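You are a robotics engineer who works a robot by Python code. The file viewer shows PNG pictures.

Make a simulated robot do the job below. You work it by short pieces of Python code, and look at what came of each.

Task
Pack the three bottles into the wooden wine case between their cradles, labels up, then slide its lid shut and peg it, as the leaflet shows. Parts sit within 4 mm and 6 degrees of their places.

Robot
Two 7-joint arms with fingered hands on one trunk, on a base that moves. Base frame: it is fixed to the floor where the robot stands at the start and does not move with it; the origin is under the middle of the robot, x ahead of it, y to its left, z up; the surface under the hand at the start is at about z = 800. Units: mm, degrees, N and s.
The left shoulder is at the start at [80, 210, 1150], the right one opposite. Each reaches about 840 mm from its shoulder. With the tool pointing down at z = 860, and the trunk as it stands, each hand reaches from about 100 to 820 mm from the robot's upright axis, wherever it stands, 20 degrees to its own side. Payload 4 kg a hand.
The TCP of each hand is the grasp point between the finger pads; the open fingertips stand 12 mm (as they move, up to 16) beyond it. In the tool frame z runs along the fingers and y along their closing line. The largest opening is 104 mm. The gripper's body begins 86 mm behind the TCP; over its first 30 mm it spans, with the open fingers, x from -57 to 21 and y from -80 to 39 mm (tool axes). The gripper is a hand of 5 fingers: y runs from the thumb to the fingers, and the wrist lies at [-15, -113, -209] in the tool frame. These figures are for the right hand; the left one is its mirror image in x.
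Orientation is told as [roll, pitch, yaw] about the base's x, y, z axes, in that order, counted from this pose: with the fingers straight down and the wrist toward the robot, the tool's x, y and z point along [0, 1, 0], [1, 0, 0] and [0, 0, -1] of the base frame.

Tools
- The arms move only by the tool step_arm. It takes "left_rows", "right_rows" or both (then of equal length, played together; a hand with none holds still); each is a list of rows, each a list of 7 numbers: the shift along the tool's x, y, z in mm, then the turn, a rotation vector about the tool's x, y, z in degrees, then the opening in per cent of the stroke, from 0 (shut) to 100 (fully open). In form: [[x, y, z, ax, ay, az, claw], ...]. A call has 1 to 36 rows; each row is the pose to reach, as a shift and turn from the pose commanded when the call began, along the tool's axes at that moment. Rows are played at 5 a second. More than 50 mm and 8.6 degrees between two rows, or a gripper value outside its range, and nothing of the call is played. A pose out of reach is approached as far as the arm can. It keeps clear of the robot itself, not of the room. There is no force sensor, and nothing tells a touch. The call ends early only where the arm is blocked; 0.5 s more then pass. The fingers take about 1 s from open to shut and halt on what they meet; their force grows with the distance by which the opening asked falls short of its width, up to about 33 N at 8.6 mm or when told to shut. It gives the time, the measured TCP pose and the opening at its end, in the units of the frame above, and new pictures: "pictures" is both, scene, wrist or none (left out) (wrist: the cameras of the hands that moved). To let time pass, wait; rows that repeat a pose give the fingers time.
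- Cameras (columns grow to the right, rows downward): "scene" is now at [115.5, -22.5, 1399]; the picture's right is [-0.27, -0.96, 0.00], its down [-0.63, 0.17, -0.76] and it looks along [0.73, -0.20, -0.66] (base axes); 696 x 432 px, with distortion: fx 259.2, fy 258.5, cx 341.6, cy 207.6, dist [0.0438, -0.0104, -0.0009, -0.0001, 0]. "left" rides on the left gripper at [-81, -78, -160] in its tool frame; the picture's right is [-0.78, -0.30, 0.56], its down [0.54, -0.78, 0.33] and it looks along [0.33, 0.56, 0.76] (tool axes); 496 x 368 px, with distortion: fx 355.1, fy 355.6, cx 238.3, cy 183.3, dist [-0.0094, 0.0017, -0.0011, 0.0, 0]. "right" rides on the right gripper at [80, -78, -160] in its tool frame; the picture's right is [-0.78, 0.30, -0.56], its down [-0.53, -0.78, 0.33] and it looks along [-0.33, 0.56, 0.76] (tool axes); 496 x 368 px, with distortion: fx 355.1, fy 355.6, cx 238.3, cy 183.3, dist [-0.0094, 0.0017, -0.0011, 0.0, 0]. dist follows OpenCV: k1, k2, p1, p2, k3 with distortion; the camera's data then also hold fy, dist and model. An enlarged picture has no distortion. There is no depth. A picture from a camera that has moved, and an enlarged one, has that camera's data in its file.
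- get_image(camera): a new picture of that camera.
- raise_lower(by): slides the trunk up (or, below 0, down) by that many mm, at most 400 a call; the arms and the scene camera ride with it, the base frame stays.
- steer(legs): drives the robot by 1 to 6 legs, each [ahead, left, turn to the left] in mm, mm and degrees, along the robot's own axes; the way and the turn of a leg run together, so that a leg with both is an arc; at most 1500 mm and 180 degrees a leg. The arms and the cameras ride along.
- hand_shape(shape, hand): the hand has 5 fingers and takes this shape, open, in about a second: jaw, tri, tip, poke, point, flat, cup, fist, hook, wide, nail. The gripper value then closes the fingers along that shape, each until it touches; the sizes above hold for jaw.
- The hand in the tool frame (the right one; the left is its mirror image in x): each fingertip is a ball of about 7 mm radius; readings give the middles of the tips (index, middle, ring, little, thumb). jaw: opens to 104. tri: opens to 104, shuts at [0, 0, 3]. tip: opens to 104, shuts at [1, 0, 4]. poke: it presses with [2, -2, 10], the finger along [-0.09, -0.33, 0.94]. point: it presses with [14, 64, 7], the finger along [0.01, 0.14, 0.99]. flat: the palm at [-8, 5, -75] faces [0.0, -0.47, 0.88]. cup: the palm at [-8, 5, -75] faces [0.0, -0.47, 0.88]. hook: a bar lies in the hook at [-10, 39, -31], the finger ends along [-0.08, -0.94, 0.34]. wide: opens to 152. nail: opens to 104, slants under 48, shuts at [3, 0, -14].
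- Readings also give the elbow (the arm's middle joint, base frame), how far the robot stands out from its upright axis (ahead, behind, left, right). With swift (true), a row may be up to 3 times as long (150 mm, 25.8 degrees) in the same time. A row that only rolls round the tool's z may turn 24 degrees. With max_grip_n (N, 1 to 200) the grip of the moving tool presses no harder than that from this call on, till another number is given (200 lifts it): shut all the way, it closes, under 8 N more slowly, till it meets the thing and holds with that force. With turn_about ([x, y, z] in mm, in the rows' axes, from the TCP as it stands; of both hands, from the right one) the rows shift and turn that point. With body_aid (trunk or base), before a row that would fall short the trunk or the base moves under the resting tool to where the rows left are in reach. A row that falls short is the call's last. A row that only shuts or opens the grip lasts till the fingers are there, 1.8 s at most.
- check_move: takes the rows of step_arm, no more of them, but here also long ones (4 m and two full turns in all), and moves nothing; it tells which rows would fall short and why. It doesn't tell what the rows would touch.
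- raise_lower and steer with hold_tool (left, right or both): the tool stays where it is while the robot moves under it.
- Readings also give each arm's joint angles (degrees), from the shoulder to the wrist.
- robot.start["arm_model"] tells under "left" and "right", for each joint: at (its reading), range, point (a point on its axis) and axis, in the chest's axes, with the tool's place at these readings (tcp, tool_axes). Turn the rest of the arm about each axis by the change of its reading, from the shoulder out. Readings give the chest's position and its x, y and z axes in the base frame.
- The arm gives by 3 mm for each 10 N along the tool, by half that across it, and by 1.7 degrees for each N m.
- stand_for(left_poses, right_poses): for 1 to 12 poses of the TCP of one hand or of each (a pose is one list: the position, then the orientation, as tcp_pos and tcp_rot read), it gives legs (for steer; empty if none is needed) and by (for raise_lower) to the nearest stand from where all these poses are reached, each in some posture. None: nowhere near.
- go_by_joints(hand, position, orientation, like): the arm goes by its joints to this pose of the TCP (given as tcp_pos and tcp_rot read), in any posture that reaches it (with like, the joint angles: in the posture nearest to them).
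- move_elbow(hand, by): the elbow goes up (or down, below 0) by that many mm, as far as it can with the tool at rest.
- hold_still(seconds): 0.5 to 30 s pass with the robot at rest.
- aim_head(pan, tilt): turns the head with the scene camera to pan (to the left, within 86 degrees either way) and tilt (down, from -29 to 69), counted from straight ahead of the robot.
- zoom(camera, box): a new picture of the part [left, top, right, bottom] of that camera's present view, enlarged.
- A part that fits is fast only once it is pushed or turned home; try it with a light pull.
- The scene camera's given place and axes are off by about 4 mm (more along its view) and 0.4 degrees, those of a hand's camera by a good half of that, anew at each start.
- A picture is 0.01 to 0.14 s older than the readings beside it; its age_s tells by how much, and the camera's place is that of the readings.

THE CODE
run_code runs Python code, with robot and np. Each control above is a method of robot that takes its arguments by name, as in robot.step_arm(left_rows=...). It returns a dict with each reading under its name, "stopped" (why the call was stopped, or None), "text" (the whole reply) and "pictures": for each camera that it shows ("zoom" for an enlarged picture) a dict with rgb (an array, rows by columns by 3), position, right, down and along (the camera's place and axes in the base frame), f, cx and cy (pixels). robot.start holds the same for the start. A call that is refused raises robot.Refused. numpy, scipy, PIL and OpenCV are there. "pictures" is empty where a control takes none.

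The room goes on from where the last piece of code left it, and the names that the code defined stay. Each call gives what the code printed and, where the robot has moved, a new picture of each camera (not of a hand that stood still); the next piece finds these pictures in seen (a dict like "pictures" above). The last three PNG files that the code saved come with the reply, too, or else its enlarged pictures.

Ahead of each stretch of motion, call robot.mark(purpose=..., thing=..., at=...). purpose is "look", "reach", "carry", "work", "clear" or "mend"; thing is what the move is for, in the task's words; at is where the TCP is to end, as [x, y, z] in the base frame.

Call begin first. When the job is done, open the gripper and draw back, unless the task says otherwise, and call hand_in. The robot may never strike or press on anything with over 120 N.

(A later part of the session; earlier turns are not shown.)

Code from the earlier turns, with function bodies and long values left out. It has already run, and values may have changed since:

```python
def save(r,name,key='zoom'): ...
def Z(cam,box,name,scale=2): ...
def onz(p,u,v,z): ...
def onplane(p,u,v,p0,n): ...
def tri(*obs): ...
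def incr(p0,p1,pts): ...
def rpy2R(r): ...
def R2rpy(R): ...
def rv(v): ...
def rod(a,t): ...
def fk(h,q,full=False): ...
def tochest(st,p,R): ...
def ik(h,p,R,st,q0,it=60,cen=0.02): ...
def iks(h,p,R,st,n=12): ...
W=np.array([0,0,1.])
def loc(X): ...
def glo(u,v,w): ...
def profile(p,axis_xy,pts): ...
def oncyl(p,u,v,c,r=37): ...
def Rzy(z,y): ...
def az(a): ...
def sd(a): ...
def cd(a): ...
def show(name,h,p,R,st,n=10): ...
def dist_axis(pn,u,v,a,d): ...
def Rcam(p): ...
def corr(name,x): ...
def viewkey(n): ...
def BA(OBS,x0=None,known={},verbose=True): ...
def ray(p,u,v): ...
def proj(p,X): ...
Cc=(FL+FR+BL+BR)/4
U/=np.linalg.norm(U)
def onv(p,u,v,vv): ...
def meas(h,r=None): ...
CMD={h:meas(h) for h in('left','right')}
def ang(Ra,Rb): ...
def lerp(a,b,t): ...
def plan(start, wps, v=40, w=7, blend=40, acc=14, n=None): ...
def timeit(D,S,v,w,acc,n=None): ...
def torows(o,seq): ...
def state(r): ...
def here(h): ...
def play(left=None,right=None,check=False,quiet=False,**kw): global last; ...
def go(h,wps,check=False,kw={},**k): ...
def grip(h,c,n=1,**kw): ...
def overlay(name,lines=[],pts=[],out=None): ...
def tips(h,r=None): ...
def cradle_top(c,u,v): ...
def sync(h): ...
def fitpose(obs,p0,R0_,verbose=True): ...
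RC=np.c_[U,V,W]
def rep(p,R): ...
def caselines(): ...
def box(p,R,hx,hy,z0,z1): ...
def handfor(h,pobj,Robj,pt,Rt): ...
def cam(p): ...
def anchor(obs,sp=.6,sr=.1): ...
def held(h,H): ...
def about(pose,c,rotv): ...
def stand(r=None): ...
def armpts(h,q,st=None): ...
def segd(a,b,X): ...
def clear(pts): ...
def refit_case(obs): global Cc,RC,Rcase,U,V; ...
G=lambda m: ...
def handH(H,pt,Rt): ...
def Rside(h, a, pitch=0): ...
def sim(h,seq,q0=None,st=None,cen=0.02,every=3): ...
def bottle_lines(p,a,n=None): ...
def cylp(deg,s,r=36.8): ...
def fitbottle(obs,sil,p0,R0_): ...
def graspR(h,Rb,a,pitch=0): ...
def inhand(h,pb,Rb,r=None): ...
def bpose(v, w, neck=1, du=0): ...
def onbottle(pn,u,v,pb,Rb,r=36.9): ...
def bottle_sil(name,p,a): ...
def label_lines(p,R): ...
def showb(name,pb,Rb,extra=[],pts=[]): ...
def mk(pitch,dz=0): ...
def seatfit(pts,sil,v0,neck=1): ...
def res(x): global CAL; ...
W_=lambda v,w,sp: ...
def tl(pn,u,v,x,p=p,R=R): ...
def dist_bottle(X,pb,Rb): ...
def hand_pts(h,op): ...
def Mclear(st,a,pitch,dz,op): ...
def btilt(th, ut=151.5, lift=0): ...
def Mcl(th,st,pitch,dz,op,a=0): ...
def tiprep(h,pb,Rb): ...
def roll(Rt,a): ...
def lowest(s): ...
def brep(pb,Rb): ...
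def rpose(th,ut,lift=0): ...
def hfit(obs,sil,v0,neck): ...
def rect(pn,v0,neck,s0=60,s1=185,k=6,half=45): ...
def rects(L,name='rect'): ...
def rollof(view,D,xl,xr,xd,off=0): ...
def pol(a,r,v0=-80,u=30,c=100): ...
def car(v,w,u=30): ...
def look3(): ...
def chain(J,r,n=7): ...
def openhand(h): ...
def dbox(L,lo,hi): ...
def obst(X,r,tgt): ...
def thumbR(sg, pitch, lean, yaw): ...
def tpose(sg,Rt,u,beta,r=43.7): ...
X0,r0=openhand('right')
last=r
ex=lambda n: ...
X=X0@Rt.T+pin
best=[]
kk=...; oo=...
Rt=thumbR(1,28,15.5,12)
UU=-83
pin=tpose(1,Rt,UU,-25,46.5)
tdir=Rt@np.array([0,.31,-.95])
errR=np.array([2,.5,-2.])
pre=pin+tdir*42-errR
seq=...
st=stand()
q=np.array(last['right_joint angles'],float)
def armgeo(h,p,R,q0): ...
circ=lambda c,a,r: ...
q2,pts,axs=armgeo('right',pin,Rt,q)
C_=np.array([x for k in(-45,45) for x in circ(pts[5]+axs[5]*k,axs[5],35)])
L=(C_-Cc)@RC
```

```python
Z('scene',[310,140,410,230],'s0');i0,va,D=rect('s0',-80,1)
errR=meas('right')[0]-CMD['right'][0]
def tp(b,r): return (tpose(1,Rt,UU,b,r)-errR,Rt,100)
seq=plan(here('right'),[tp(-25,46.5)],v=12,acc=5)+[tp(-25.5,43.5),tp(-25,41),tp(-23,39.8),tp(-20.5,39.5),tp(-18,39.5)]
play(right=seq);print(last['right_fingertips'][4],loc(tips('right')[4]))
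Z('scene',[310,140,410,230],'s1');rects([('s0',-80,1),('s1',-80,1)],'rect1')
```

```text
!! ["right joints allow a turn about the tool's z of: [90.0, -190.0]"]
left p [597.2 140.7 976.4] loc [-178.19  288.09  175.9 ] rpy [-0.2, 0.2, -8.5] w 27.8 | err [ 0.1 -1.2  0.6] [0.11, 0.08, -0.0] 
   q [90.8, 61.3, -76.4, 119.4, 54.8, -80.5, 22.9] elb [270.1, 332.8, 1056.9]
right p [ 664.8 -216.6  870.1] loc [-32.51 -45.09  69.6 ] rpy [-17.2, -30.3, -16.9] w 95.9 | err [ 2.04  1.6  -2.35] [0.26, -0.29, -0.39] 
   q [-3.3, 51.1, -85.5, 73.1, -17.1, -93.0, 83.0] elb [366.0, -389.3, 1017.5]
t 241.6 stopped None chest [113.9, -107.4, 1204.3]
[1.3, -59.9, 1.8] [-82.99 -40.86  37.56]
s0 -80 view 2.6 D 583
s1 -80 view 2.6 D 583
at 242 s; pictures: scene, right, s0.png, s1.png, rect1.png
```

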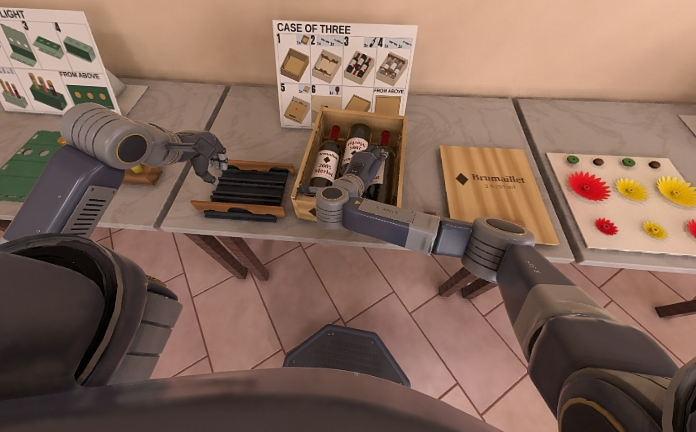

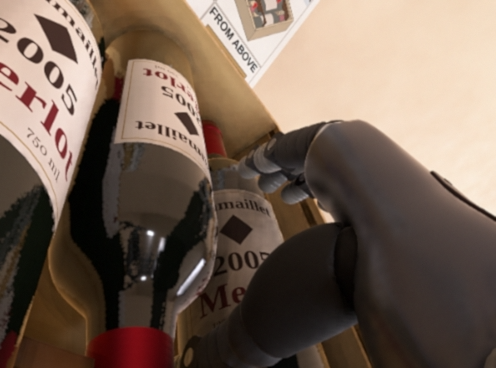

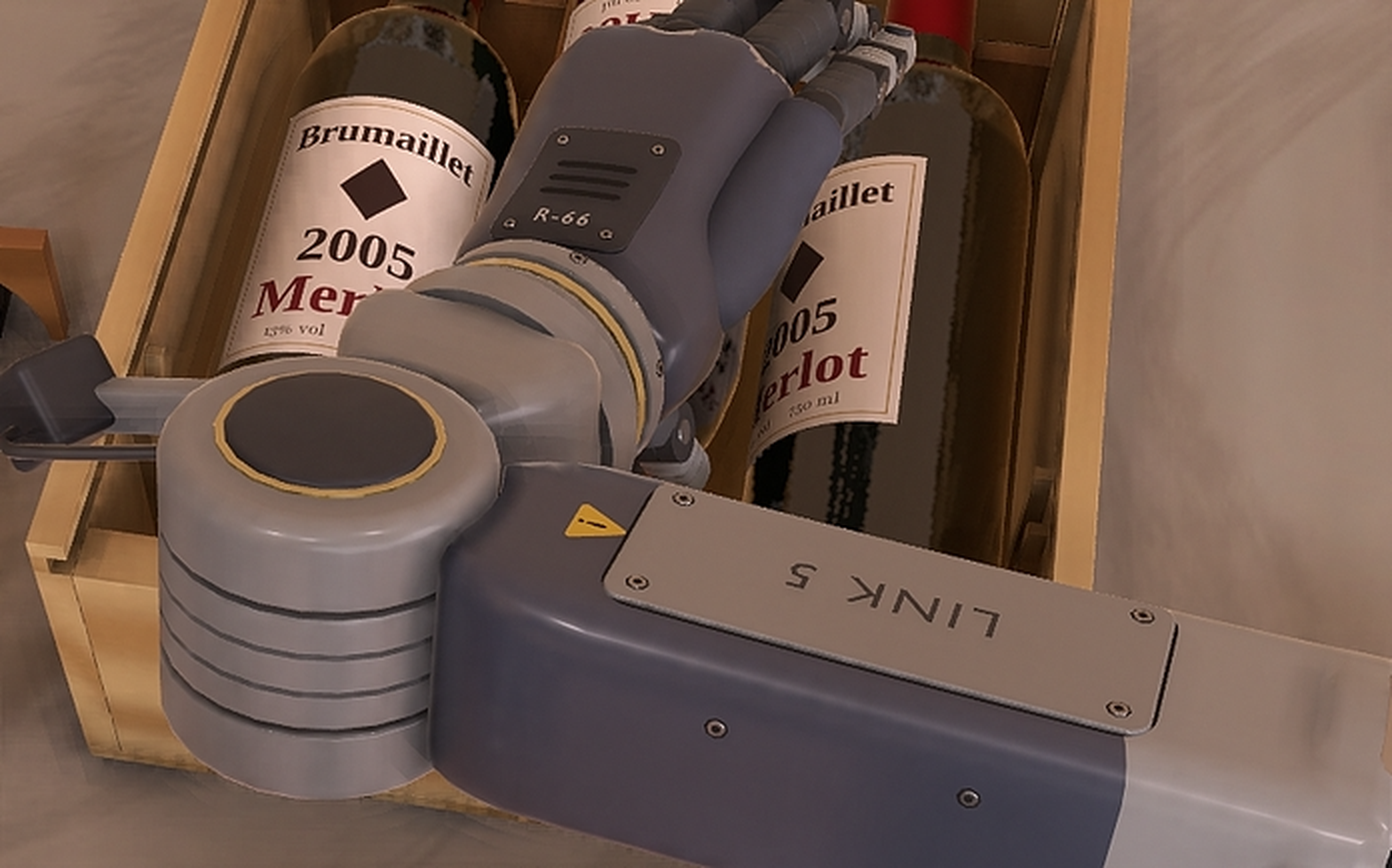

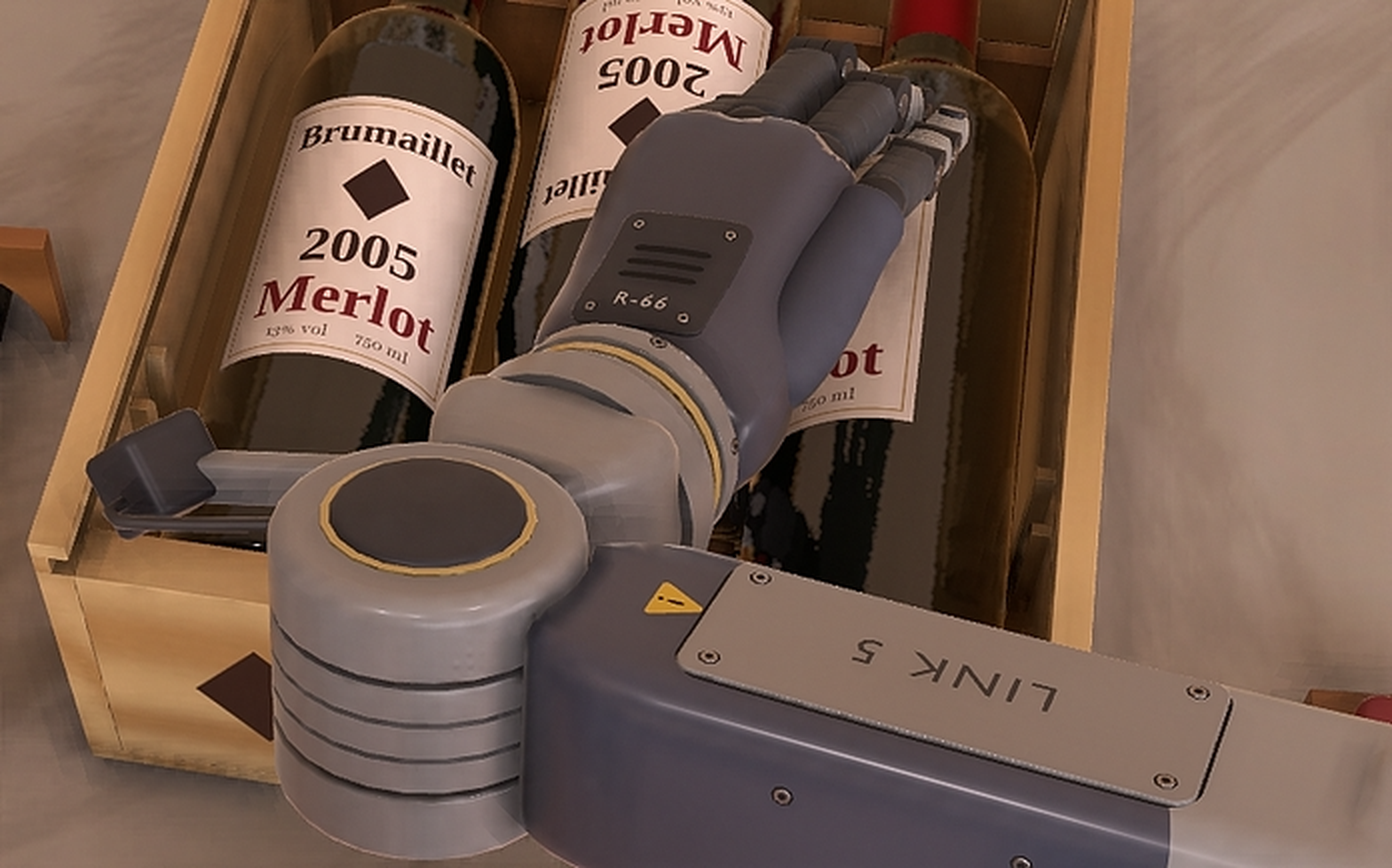

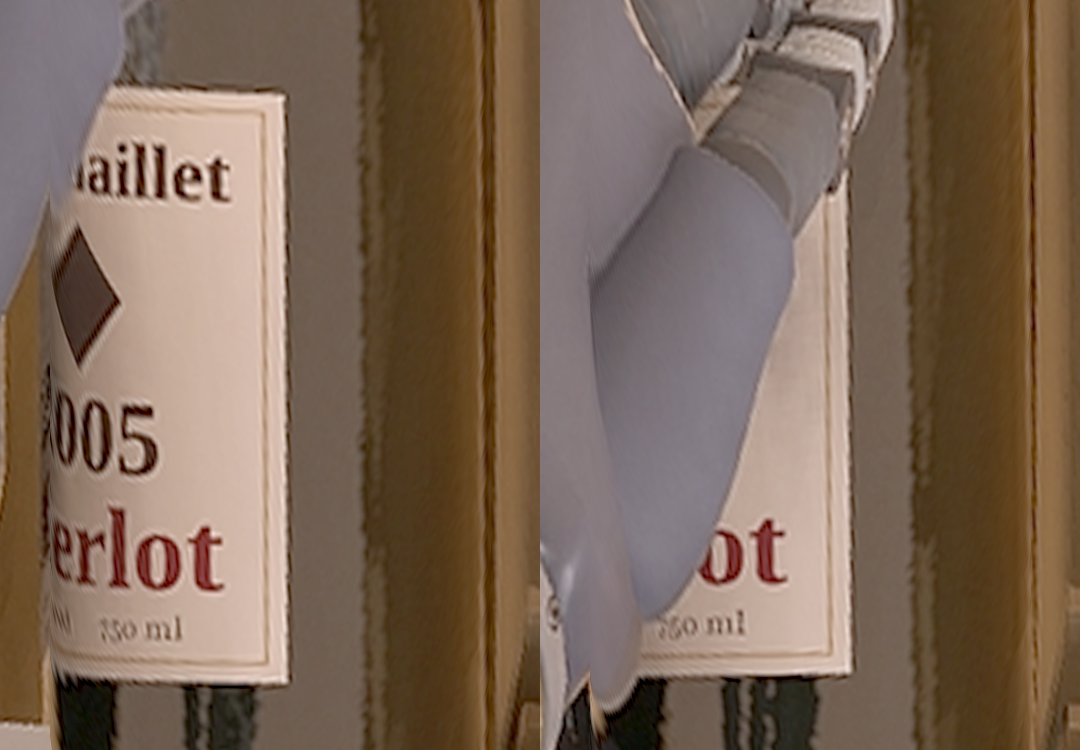

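```python
seq=[tp(b,39.5) for b in(-15,-11,-7,-3,1,5,9,12)]
print([round(obst(X0@s[1].T+s[0]+errR,r0,'R')['M']) for s in seq])
play(right=seq);print(last['right_fingertips'][4],loc(tips('right')[4]))
Z('scene',[310,140,410,230],'s1');Z('right',[150,150,350,368],'r2');rects([('s1',-80,1),('r2',-80,1),('s1',80,1)],'rect1')
```

```text
[11, 11, 12, 12, 12, 13, 14, 14]
!! ["right joints allow a turn about the tool's z of: [90.0, -190.0]"]
left p [597.2 140.5 976.3] loc [-178.15  287.89  175.8 ] rpy [-0.2, 0.2, -8.5] w 27.8 | err [ 0.1 -1.4  0.5] [0.11, 0.08, -0.0] 
   q [90.8, 61.3, -76.4, 119.3, 54.8, -80.5, 22.9] elb [270.1, 332.8, 1056.9]
right p [ 663.5 -215.1  890.6] loc [-34.11 -43.92  90.1 ] rpy [-17.2, -30.3, -16.9] w 100.7 | err [ 0.5   2.06 -2.26] [0.26, -0.29, -0.39] 
   q [-3.1, 52.6, -84.0, 75.7, -16.3, -94.8, 80.4] elb [371.3, -389.4, 1019.0]
t 244.5 stopped None chest [113.8, -107.5, 1204.3]
[4.9, -58.5, 1.6] [-82.71 -36.31  58.01]
s1 -80 view 2.6 D 583
r2 -80 view 56.1 D 204
s1 80 view -12.9 D 598
at 245 s; pictures: scene, right, s1.png, r2.png, rect1.png
```

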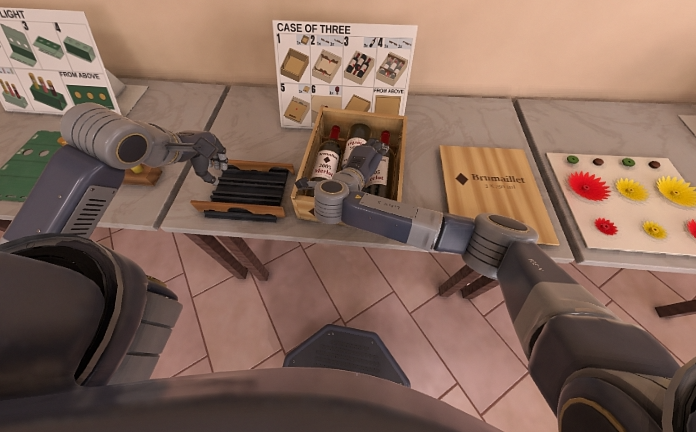

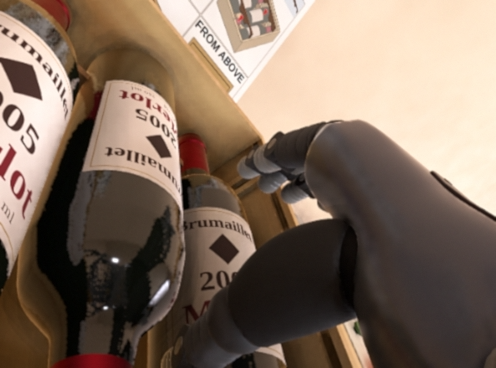

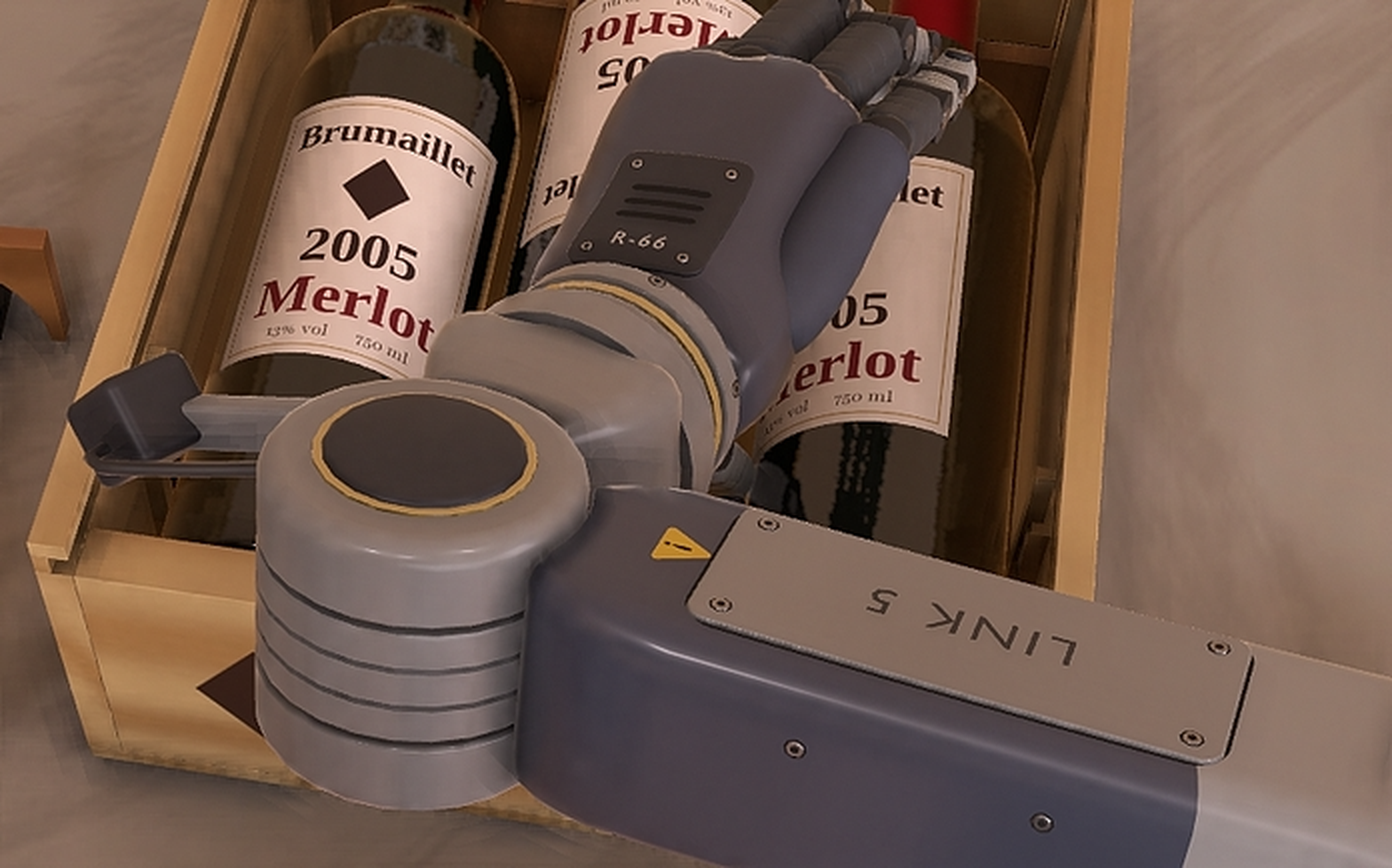

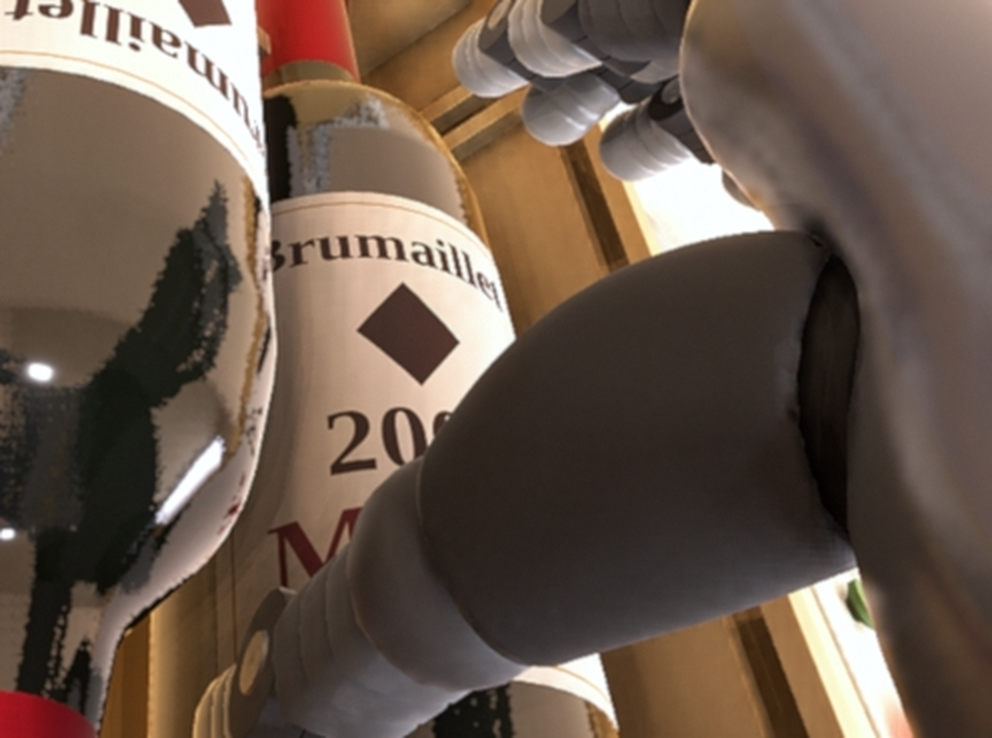

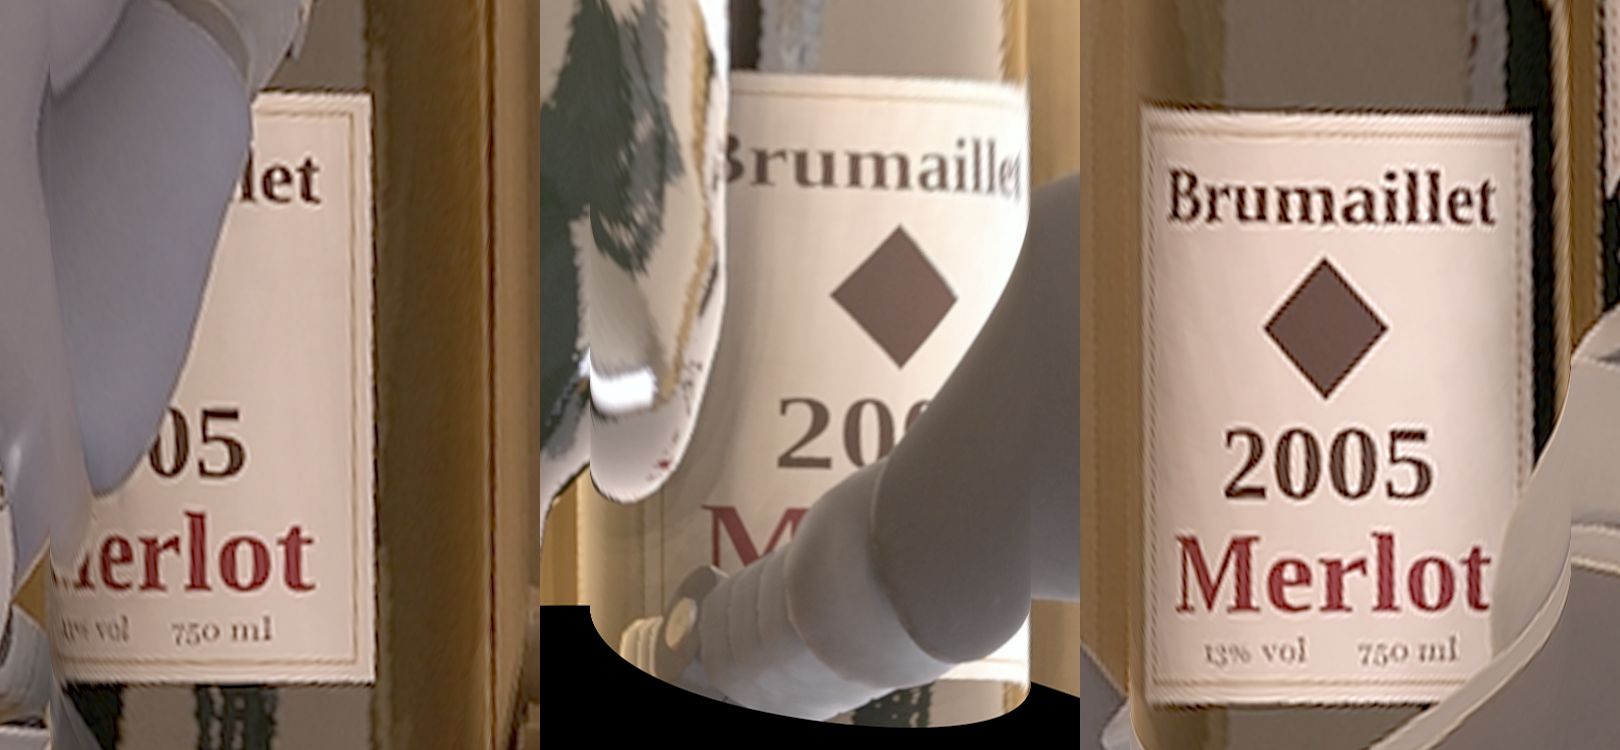

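```python
def tp(b,r,du=0): return (tpose(1,Rt,UU+du,b,r)-errR,Rt,100)
seq=[tp(16,39.2,-.7),tp(20,39,-1.4),tp(23,39,-2),tp(23,42.5,-2),tp(20,47,-1),tp(5,47.5,1),tp(-12,47.3,2),tp(-25,46.5,2),tp(-26.5,43.5,2),tp(-26,40.5,2)]
seq+=[tp(b,39,2-(b+26)*.1) for b in(-23,-19,-15,-11,-7,-3,1)]
print([round(min(v for k,v in obst(X0@s[1].T+s[0]+errR,r0,'R').items() if k!='R')) for s in seq])
play(right=seq);print(last['right_fingertips'][4],loc(tips('right')[4]))
def look4():
    Z('scene',[310,140,410,230],'s1');Z('right',[150,150,350,368],'r2');rects([('s1',-80,1),('r2',-80,1),('s1',80,1)],'rect1')
look4()
```

```text
[11, 12, 13, 14, 13, 7, 4, 5, 5, 6, 6, 6, 6, 7, 7, 7, 8]
!! ["right joints allow a turn about the tool's z of: [90.0, -190.0]"]
left p [597.1 140.6 976.4] loc [-178.27  287.97  175.9 ] rpy [-0.2, 0.2, -8.5] w 27.8 | err [ 0.  -1.3  0.6] [0.11, 0.08, -0.0] 
   q [90.8, 61.4, -76.3, 119.4, 54.9, -80.6, 22.9] elb [270.1, 332.8, 1056.9]
right p [ 664.7 -216.2  883.6] loc [-32.7  -44.73  83.1 ] rpy [-17.2, -30.3, -16.9] w 100.7 | err [ 2.3   0.46 -1.73] [0.26, -0.29, -0.39] 
   q [-3.1, 52.1, -84.3, 75.0, -16.7, -94.2, 81.1] elb [370.2, -391.8, 1015.5]
t 248.4 stopped None chest [113.8, -107.5, 1203.8]
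[2.9, -59.6, 0.1] [-83.36 -38.44  52.21]
s1 -80 view 2.6 D 583
r2 -80 view 57.3 D 199
s1 80 view -12.9 D 597
at 248 s; pictures: scene, right, s1.png, r2.png, rect1.png
```

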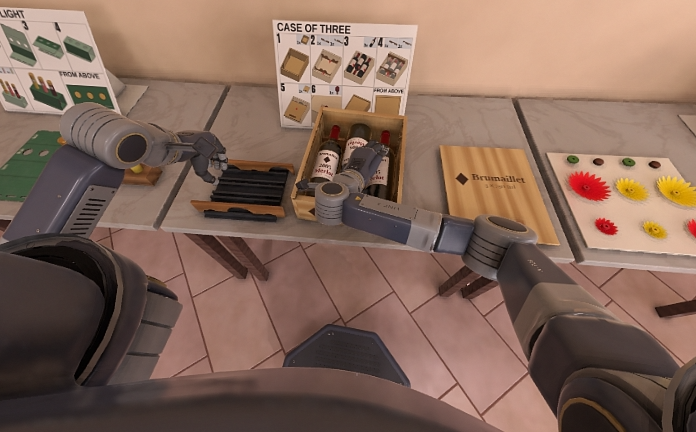

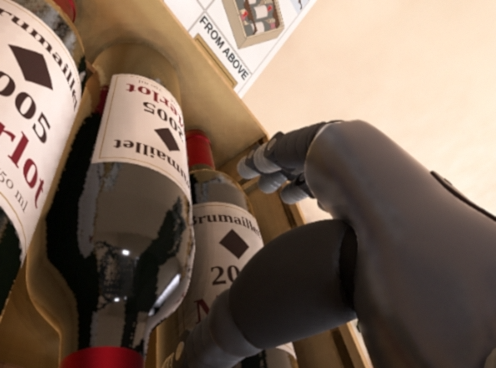

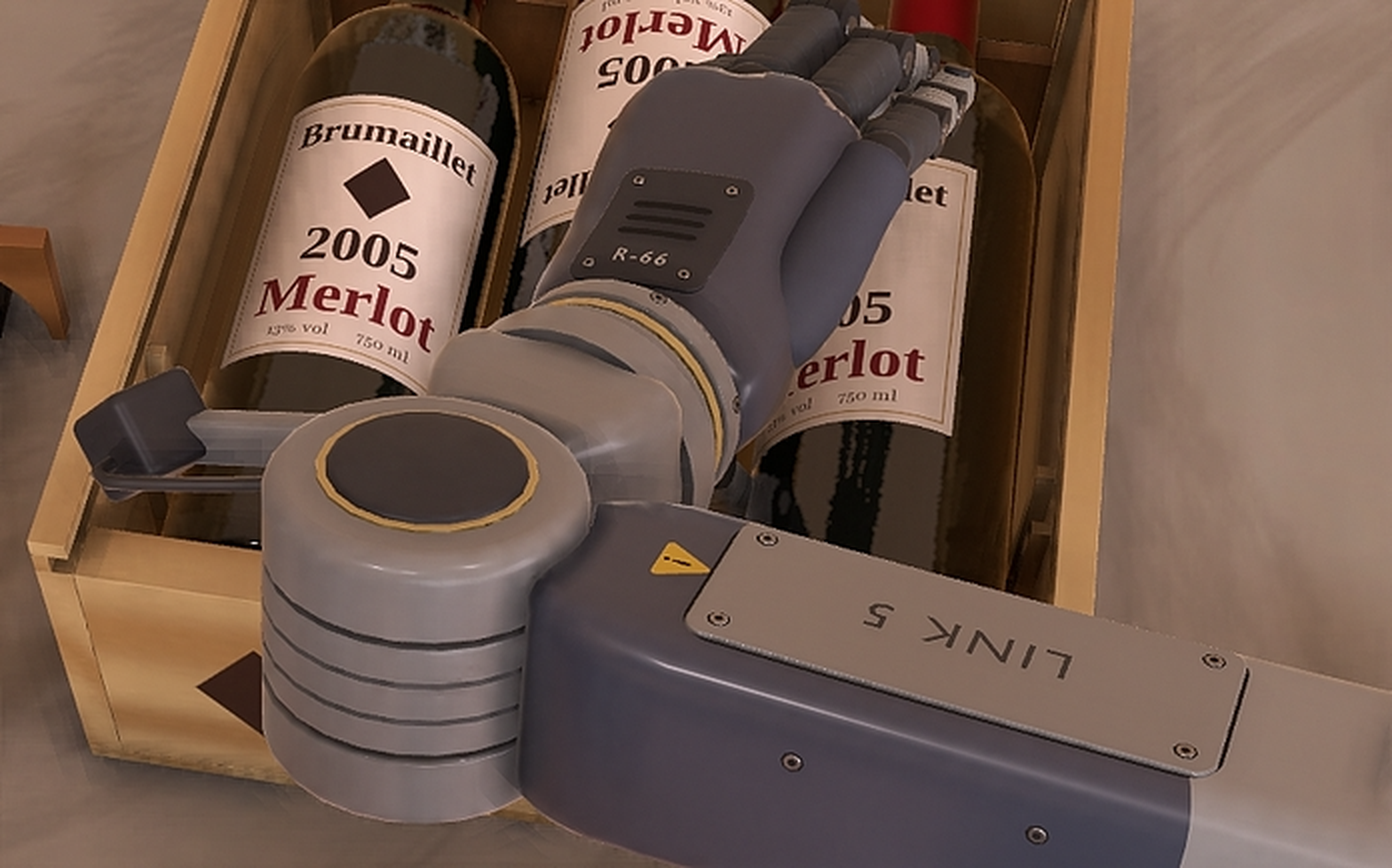

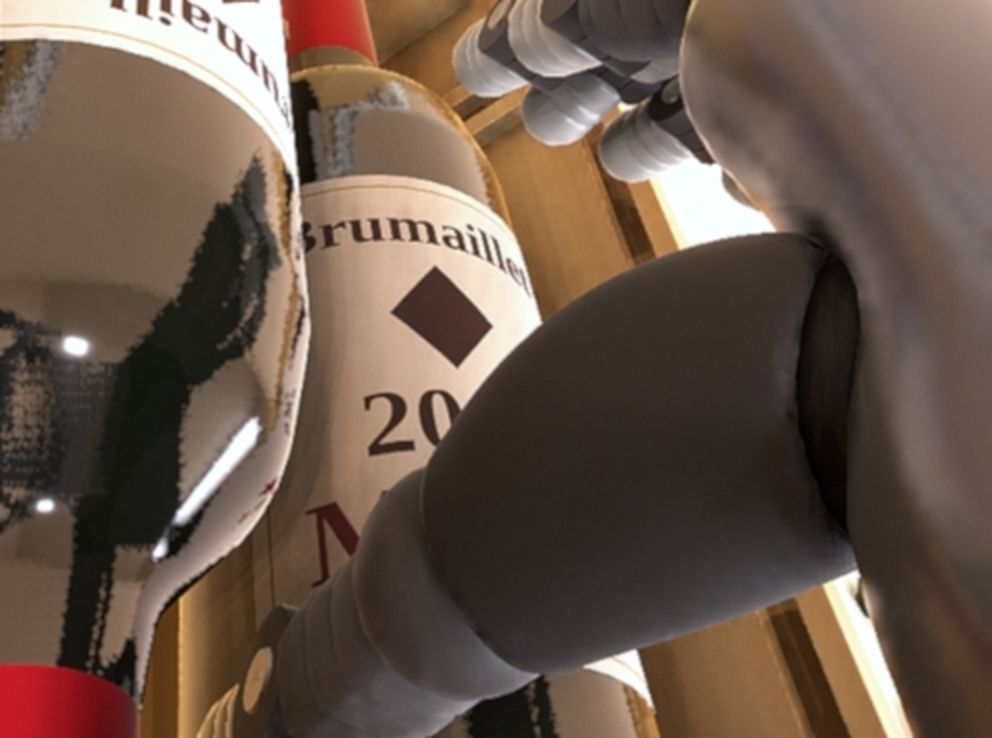

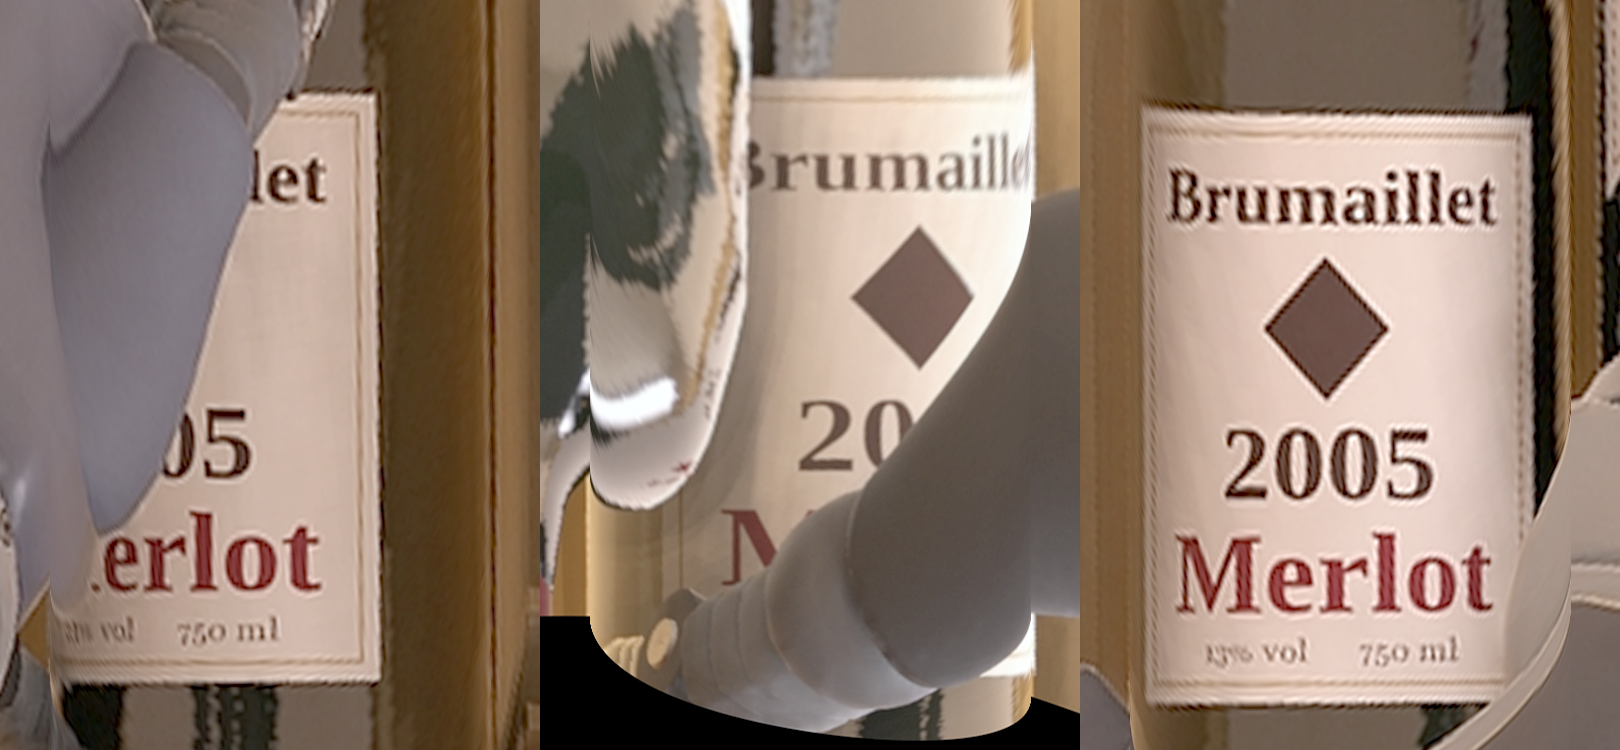

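```python
seq=[tp(1,36.5,-.7),tp(3,35,-1),tp(7,35,-1.5),tp(11,35,-2),tp(15,35,-2.5),tp(18,35,-3)]
play(right=seq);print(last['right_fingertips'][4],loc(tips('right')[4]));look4()
```

```text
!! ["right joints allow a turn about the tool's z of: [100.0, -200.0]"]
left p [597.2 140.7 976.3] loc [-178.19  288.09  175.8 ] rpy [-0.2, 0.2, -8.5] w 27.8 | err [ 0.1 -1.2  0.5] [0.11, 0.08, -0.0] 
   q [90.7, 61.4, -76.3, 119.4, 54.9, -80.6, 23.0] elb [270.1, 332.8, 1056.9]
right p [ 661.8 -218.3  893.3] loc [-35.05 -47.42  92.8 ] rpy [-17.0, -30.1, -17.0] w 100.7 | err [ 2.92  3.41 -2.17] [0.48, -0.15, -0.39] 
   q [-1.9, 52.2, -84.1, 77.4, -16.8, -95.4, 80.0] elb [369.2, -396.4, 1018.5]
t 249.9 stopped None chest [114.0, -107.1, 1203.8]
[7.9, -57.5, 1.4] [-82.34 -36.87  60.81]
s1 -80 view 2.7 D 583
r2 -80 view 54.9 D 202
s1 80 view -12.9 D 597
at 250 s; pictures: scene, right, s1.png, r2.png, rect1.png
```

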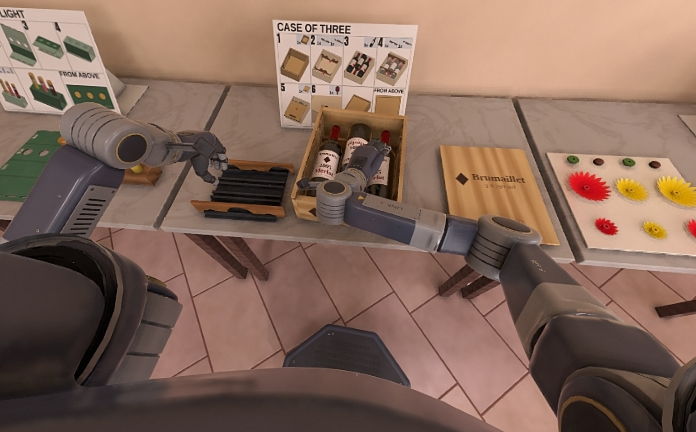

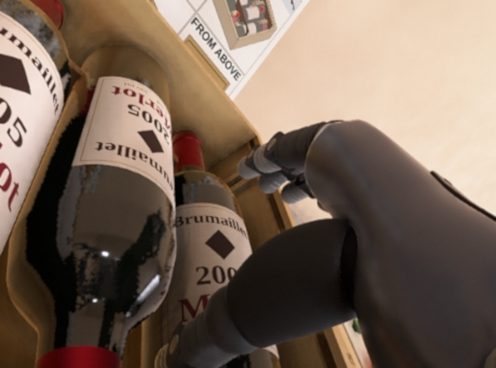

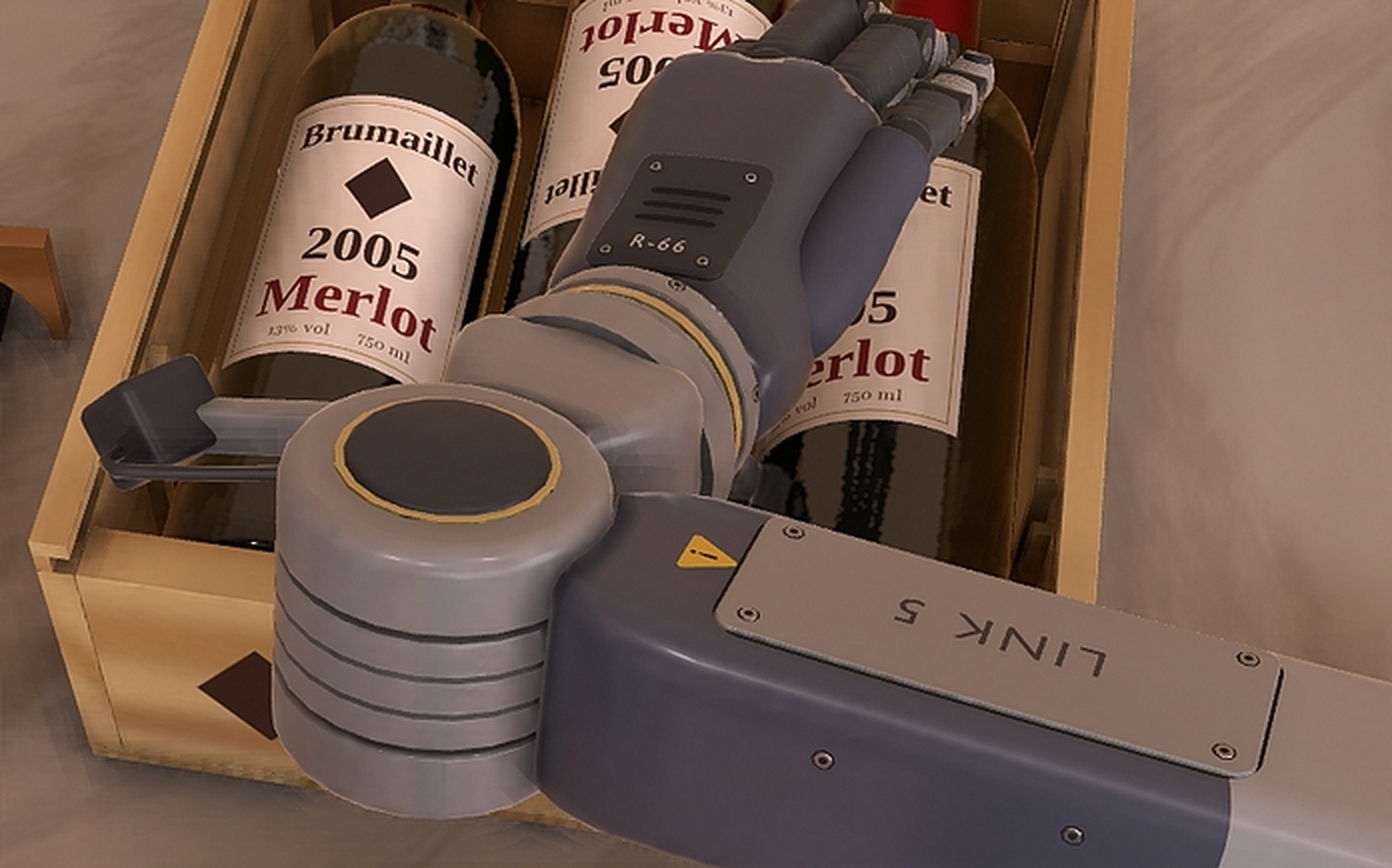

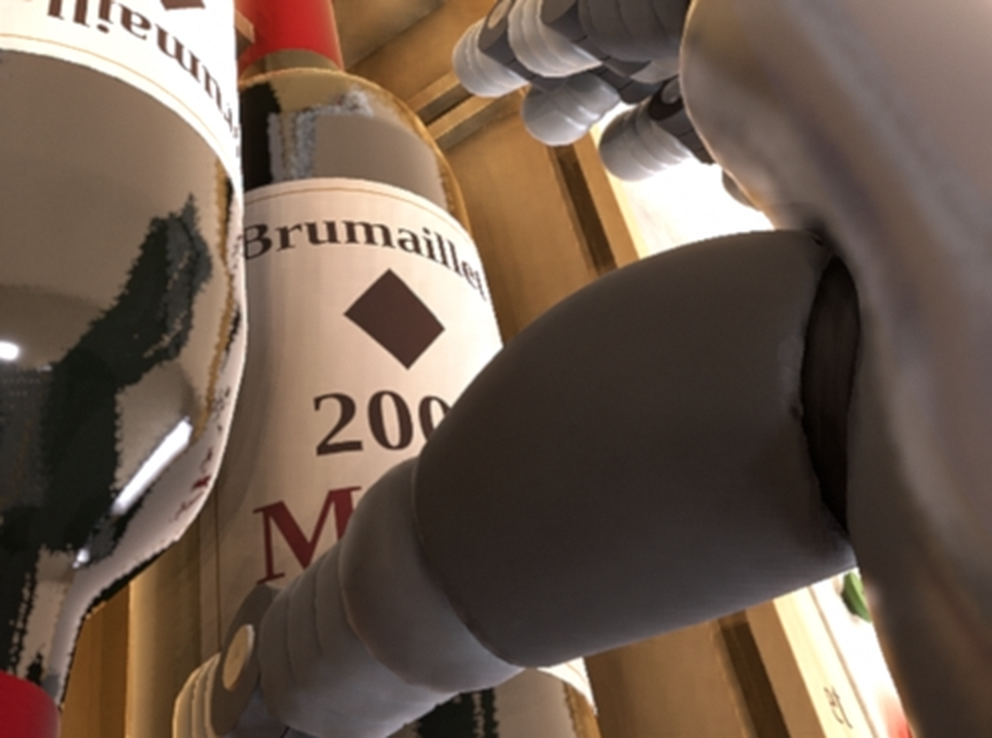

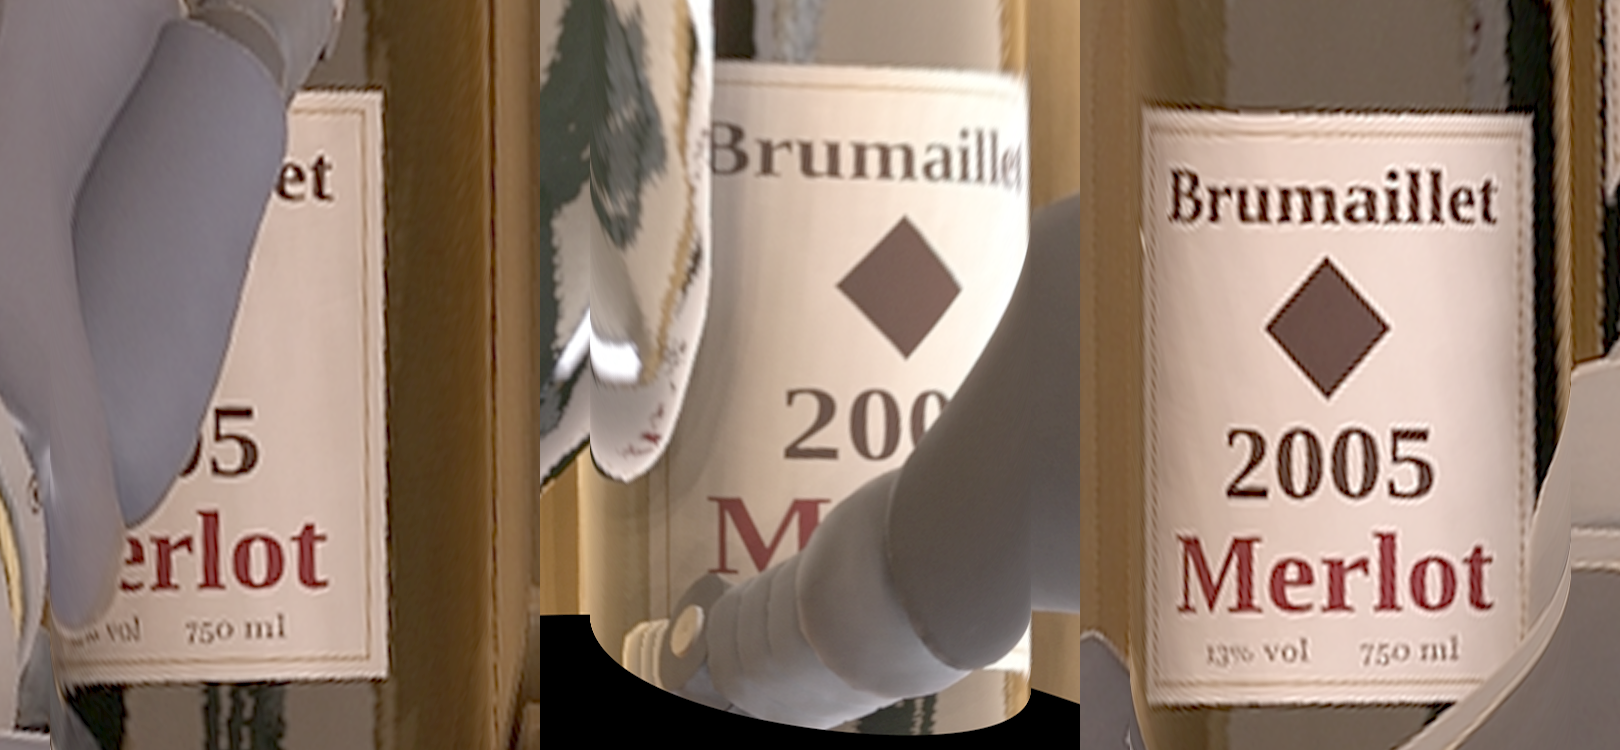

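```python
def jawhand(h,half):
    f=(half-18.5)/40.5;m=lambda a,b:np.array(a,float)*(1-f)+np.array(b,float)*f
    L=[chain(m([(0,-18.5,3),(0,-27,-14),(1,-38,-45),(3,-30,-68),(5,-27,-84)],[(0,-59,2.3),(0,-54,-16),(1,-44.5,-46),(3,-33,-67),(5,-29,-82)]),[7.3,8.8,10.5,15,15]),
       chain(m([(6,18.5,4),(6,27,-9),(7,37,-31),(8,30,-72)],[(6,59,3),(6,50,-13),(7,42,-35),(8,30,-72)]),[7.3,8.5,9.5,11]),
       chain(m([(-11,18.5,4),(-11,32,-9),(-11,47,-33),(-11,30,-75)],[(-11,59,4),(-11,64,-15),(-11,62,-44),(-11,30,-75)]),[7.3,8.5,9.5,11]),
       chain(m([(-28,18.5,0),(-28,30,-12),(-28,42,-35),(-28,27,-72)],[(-28,60,0),(-28,60,-18),(-28,55,-44),(-28,27,-72)]),[7.3,8.5,9.5,11]),
       chain(m([(-43,18.5,-12),(-43,24,-25),(-44,28,-42),(-45,20,-68)],[(-43,56,-18),(-43,48,-30),(-44,38,-46),(-45,20,-68)]),[7.3,8.5,9.5,11]),
       chain([(-15,10,-88),(-15,-45,-125),(-15,-80,-170),(-15,-113,-209)],[30,36,42,48]),(np.array([[80,-78,-160.]]),np.array([22.]))]
    X=np.vstack([l[0] for l in L]);r=np.concatenate([l[1] for l in L]);idx=np.concatenate([[i]*len(l[1]) for i,l in enumerate(L)])
    if h=='left': X[:,0]*=-1
    return X,r,idx
def npinch(sg,bt,bf,pitch,u,r=43.2):
    # sg=+1 right bottle (left hand); thumb bt deg above the inner equator, fingers bf above the outer one
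    c=lambda v,w:glo(u,sg*v,w);A=c(-80+r*cd(bt),51+r*sd(bt));B=c(-80-r*cd(bf),51+r*sd(bf))
    y=(B-A)/np.linalg.norm(B-A);z=np.cross(U,y);z*=-np.sign(z[2]);R=Rzy(z*cd(pitch)+U*sd(pitch),y)
    return (A+B)/2-R[:,2]*3.5,R,np.linalg.norm(B-A)/2
def pclear(sg,h,bt,bf,pitch,u,op,back=0):
    p,R,hf=npinch(sg,bt,bf,pitch,u);X,r,idx=jawhand(h,hf+op);X=X@R.T+p-R[:,2]*back;L=(X-Cc)@RC
    dM=dist_bottle(X,*bpose(0,51,-1))-r;dw=dbox(L,(-170,-133,0) if sg>0 else (-170,122.8,0),(170,-122.8,110.2) if sg>0 else (170,133,110.2))-r
    o=obst(X,r,None)
    return dict(M=round(dM.min(),1),wall=[round(dw[idx==i].min()) for i in(1,2,3)],crad=round(o['crad']),front=round(o['front']),other=round(o['L' if sg>0 else 'R']),half=round(hf,1))
for pitch in(0,12,24):
    for bt,bf in((-6,62),(-2,62),(2,60),(2,66),(12,48),(18,42),(22,40)):
        print(pitch,bt,bf,pclear(1,'left',bt,bf,pitch,-85,0),'| open',pclear(1,'left',bt,bf,pitch,-85,3)['M'],pclear(1,'left',bt,bf,pitch,-85,3)['wall'])
```

```text
0 -6 62 {'M': np.float64(1.3), 'wall': [15, 15, 17], 'crad': 7, 'front': 40, 'other': 32, 'half': np.float64(38.1)} | open -0.1 [13, 12, 14]
0 -2 62 {'M': np.float64(3.3), 'wall': [15, 14, 17], 'crad': 7, 'front': 47, 'other': 38, 'half': np.float64(37.4)} | open 1.7 [13, 12, 14]
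0 2 60 {'M': np.float64(5.7), 'wall': [14, 12, 15], 'crad': 7, 'front': 55, 'other': 47, 'half': np.float64(37.0)} | open 4.0 [11, 10, 13]
0 2 66 {'M': np.float64(4.4), 'wall': [18, 16, 19], 'crad': 7, 'front': 50, 'other': 40, 'half': np.float64(35.8)} | open 2.7 [15, 15, 17]
0 12 48 {'M': np.float64(12.0), 'wall': [7, 1, 5], 'crad': 10, 'front': 55, 'other': 66, 'half': np.float64(37.4)} | open 10.2 [4, -1, 3]
0 18 42 {'M': np.float64(14.9), 'wall': [3, -5, 0], 'crad': 12, 'front': 55, 'other': 72, 'half': np.float64(37.4)} | open 12.9 [0, -7, -3]
0 22 40 {'M': np.float64(16.6), 'wall': [2, -8, -3], 'crad': 14, 'front': 55, 'other': 74, 'half': np.float64(37.0)} | open 14.4 [-1, -9, -5]
12 -6 62 {'M': np.float64(2.1), 'wall': [15, 16, 20], 'crad': 4, 'front': 31, 'other': 32, 'half': np.float64(38.1)} | open 0.5 [12, 14, 17]
12 -2 62 {'M': np.float64(4.2), 'wall': [15, 15, 20], 'crad': 5, 'front': 37, 'other': 38, 'half': np.float64(37.4)} | open 2.5 [12, 13, 17]
12 2 60 {'M': np.float64(6.9), 'wall': [13, 13, 18], 'crad': 7, 'front': 40, 'other': 47, 'half': np.float64(37.0)} | open 5.0 [11, 11, 15]
12 2 66 {'M': np.float64(5.4), 'wall': [17, 17, 22], 'crad': 6, 'front': 39, 'other': 40, 'half': np.float64(35.8)} | open 3.6 [15, 16, 20]
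12 12 48 {'M': np.float64(13.2), 'wall': [6, 2, 6], 'crad': 9, 'front': 45, 'other': 66, 'half': np.float64(37.4)} | open 11.1 [3, 0, 4]
12 18 42 {'M': np.float64(15.2), 'wall': [3, -5, 1], 'crad': 12, 'front': 48, 'other': 72, 'half': np.float64(37.4)} | open 13.0 [0, -6, -1]
12 22 40 {'M': np.float64(16.7), 'wall': [2, -7, -2], 'crad': 14, 'front': 48, 'other': 74, 'half': np.float64(37.0)} | open 14.6 [-1, -9, -4]
24 -6 62 {'M': np.float64(2.0), 'wall': [14, 17, 23], 'crad': 1, 'front': 20, 'other': 27, 'half': np.float64(38.1)} | open 0.5 [11, 15, 20]
24 -2 62 {'M': np.float64(4.2), 'wall': [14, 16, 23], 'crad': 3, 'front': 22, 'other': 33, 'half': np.float64(37.4)} | open 2.6 [11, 14, 20]
24 2 60 {'M': np.float64(7.0), 'wall': [13, 13, 20], 'crad': 5, 'front': 25, 'other': 42, 'half': np.float64(37.0)} | open 5.2 [10, 11, 18]
24 2 66 {'M': np.float64(5.4), 'wall': [17, 18, 25], 'crad': 5, 'front': 24, 'other': 35, 'half': np.float64(35.8)} | open 3.7 [14, 16, 23]
24 12 48 {'M': np.float64(13.5), 'wall': [6, 2, 8], 'crad': 9, 'front': 31, 'other': 65, 'half': np.float64(37.4)} | open 11.2 [3, 0, 6]
24 18 42 {'M': np.float64(15.3), 'wall': [3, -5, 2], 'crad': 12, 'front': 34, 'other': 71, 'half': np.float64(37.4)} | open 13.1 [0, -6, -1]
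24 22 40 {'M': np.float64(16.8), 'wall': [2, -7, -1], 'crad': 14, 'front': 36, 'other': 74, 'half': np.float64(37.0)} | open 14.7 [-1, -9, -3]
at 250 s; pictures: none, as the robot has not moved
```

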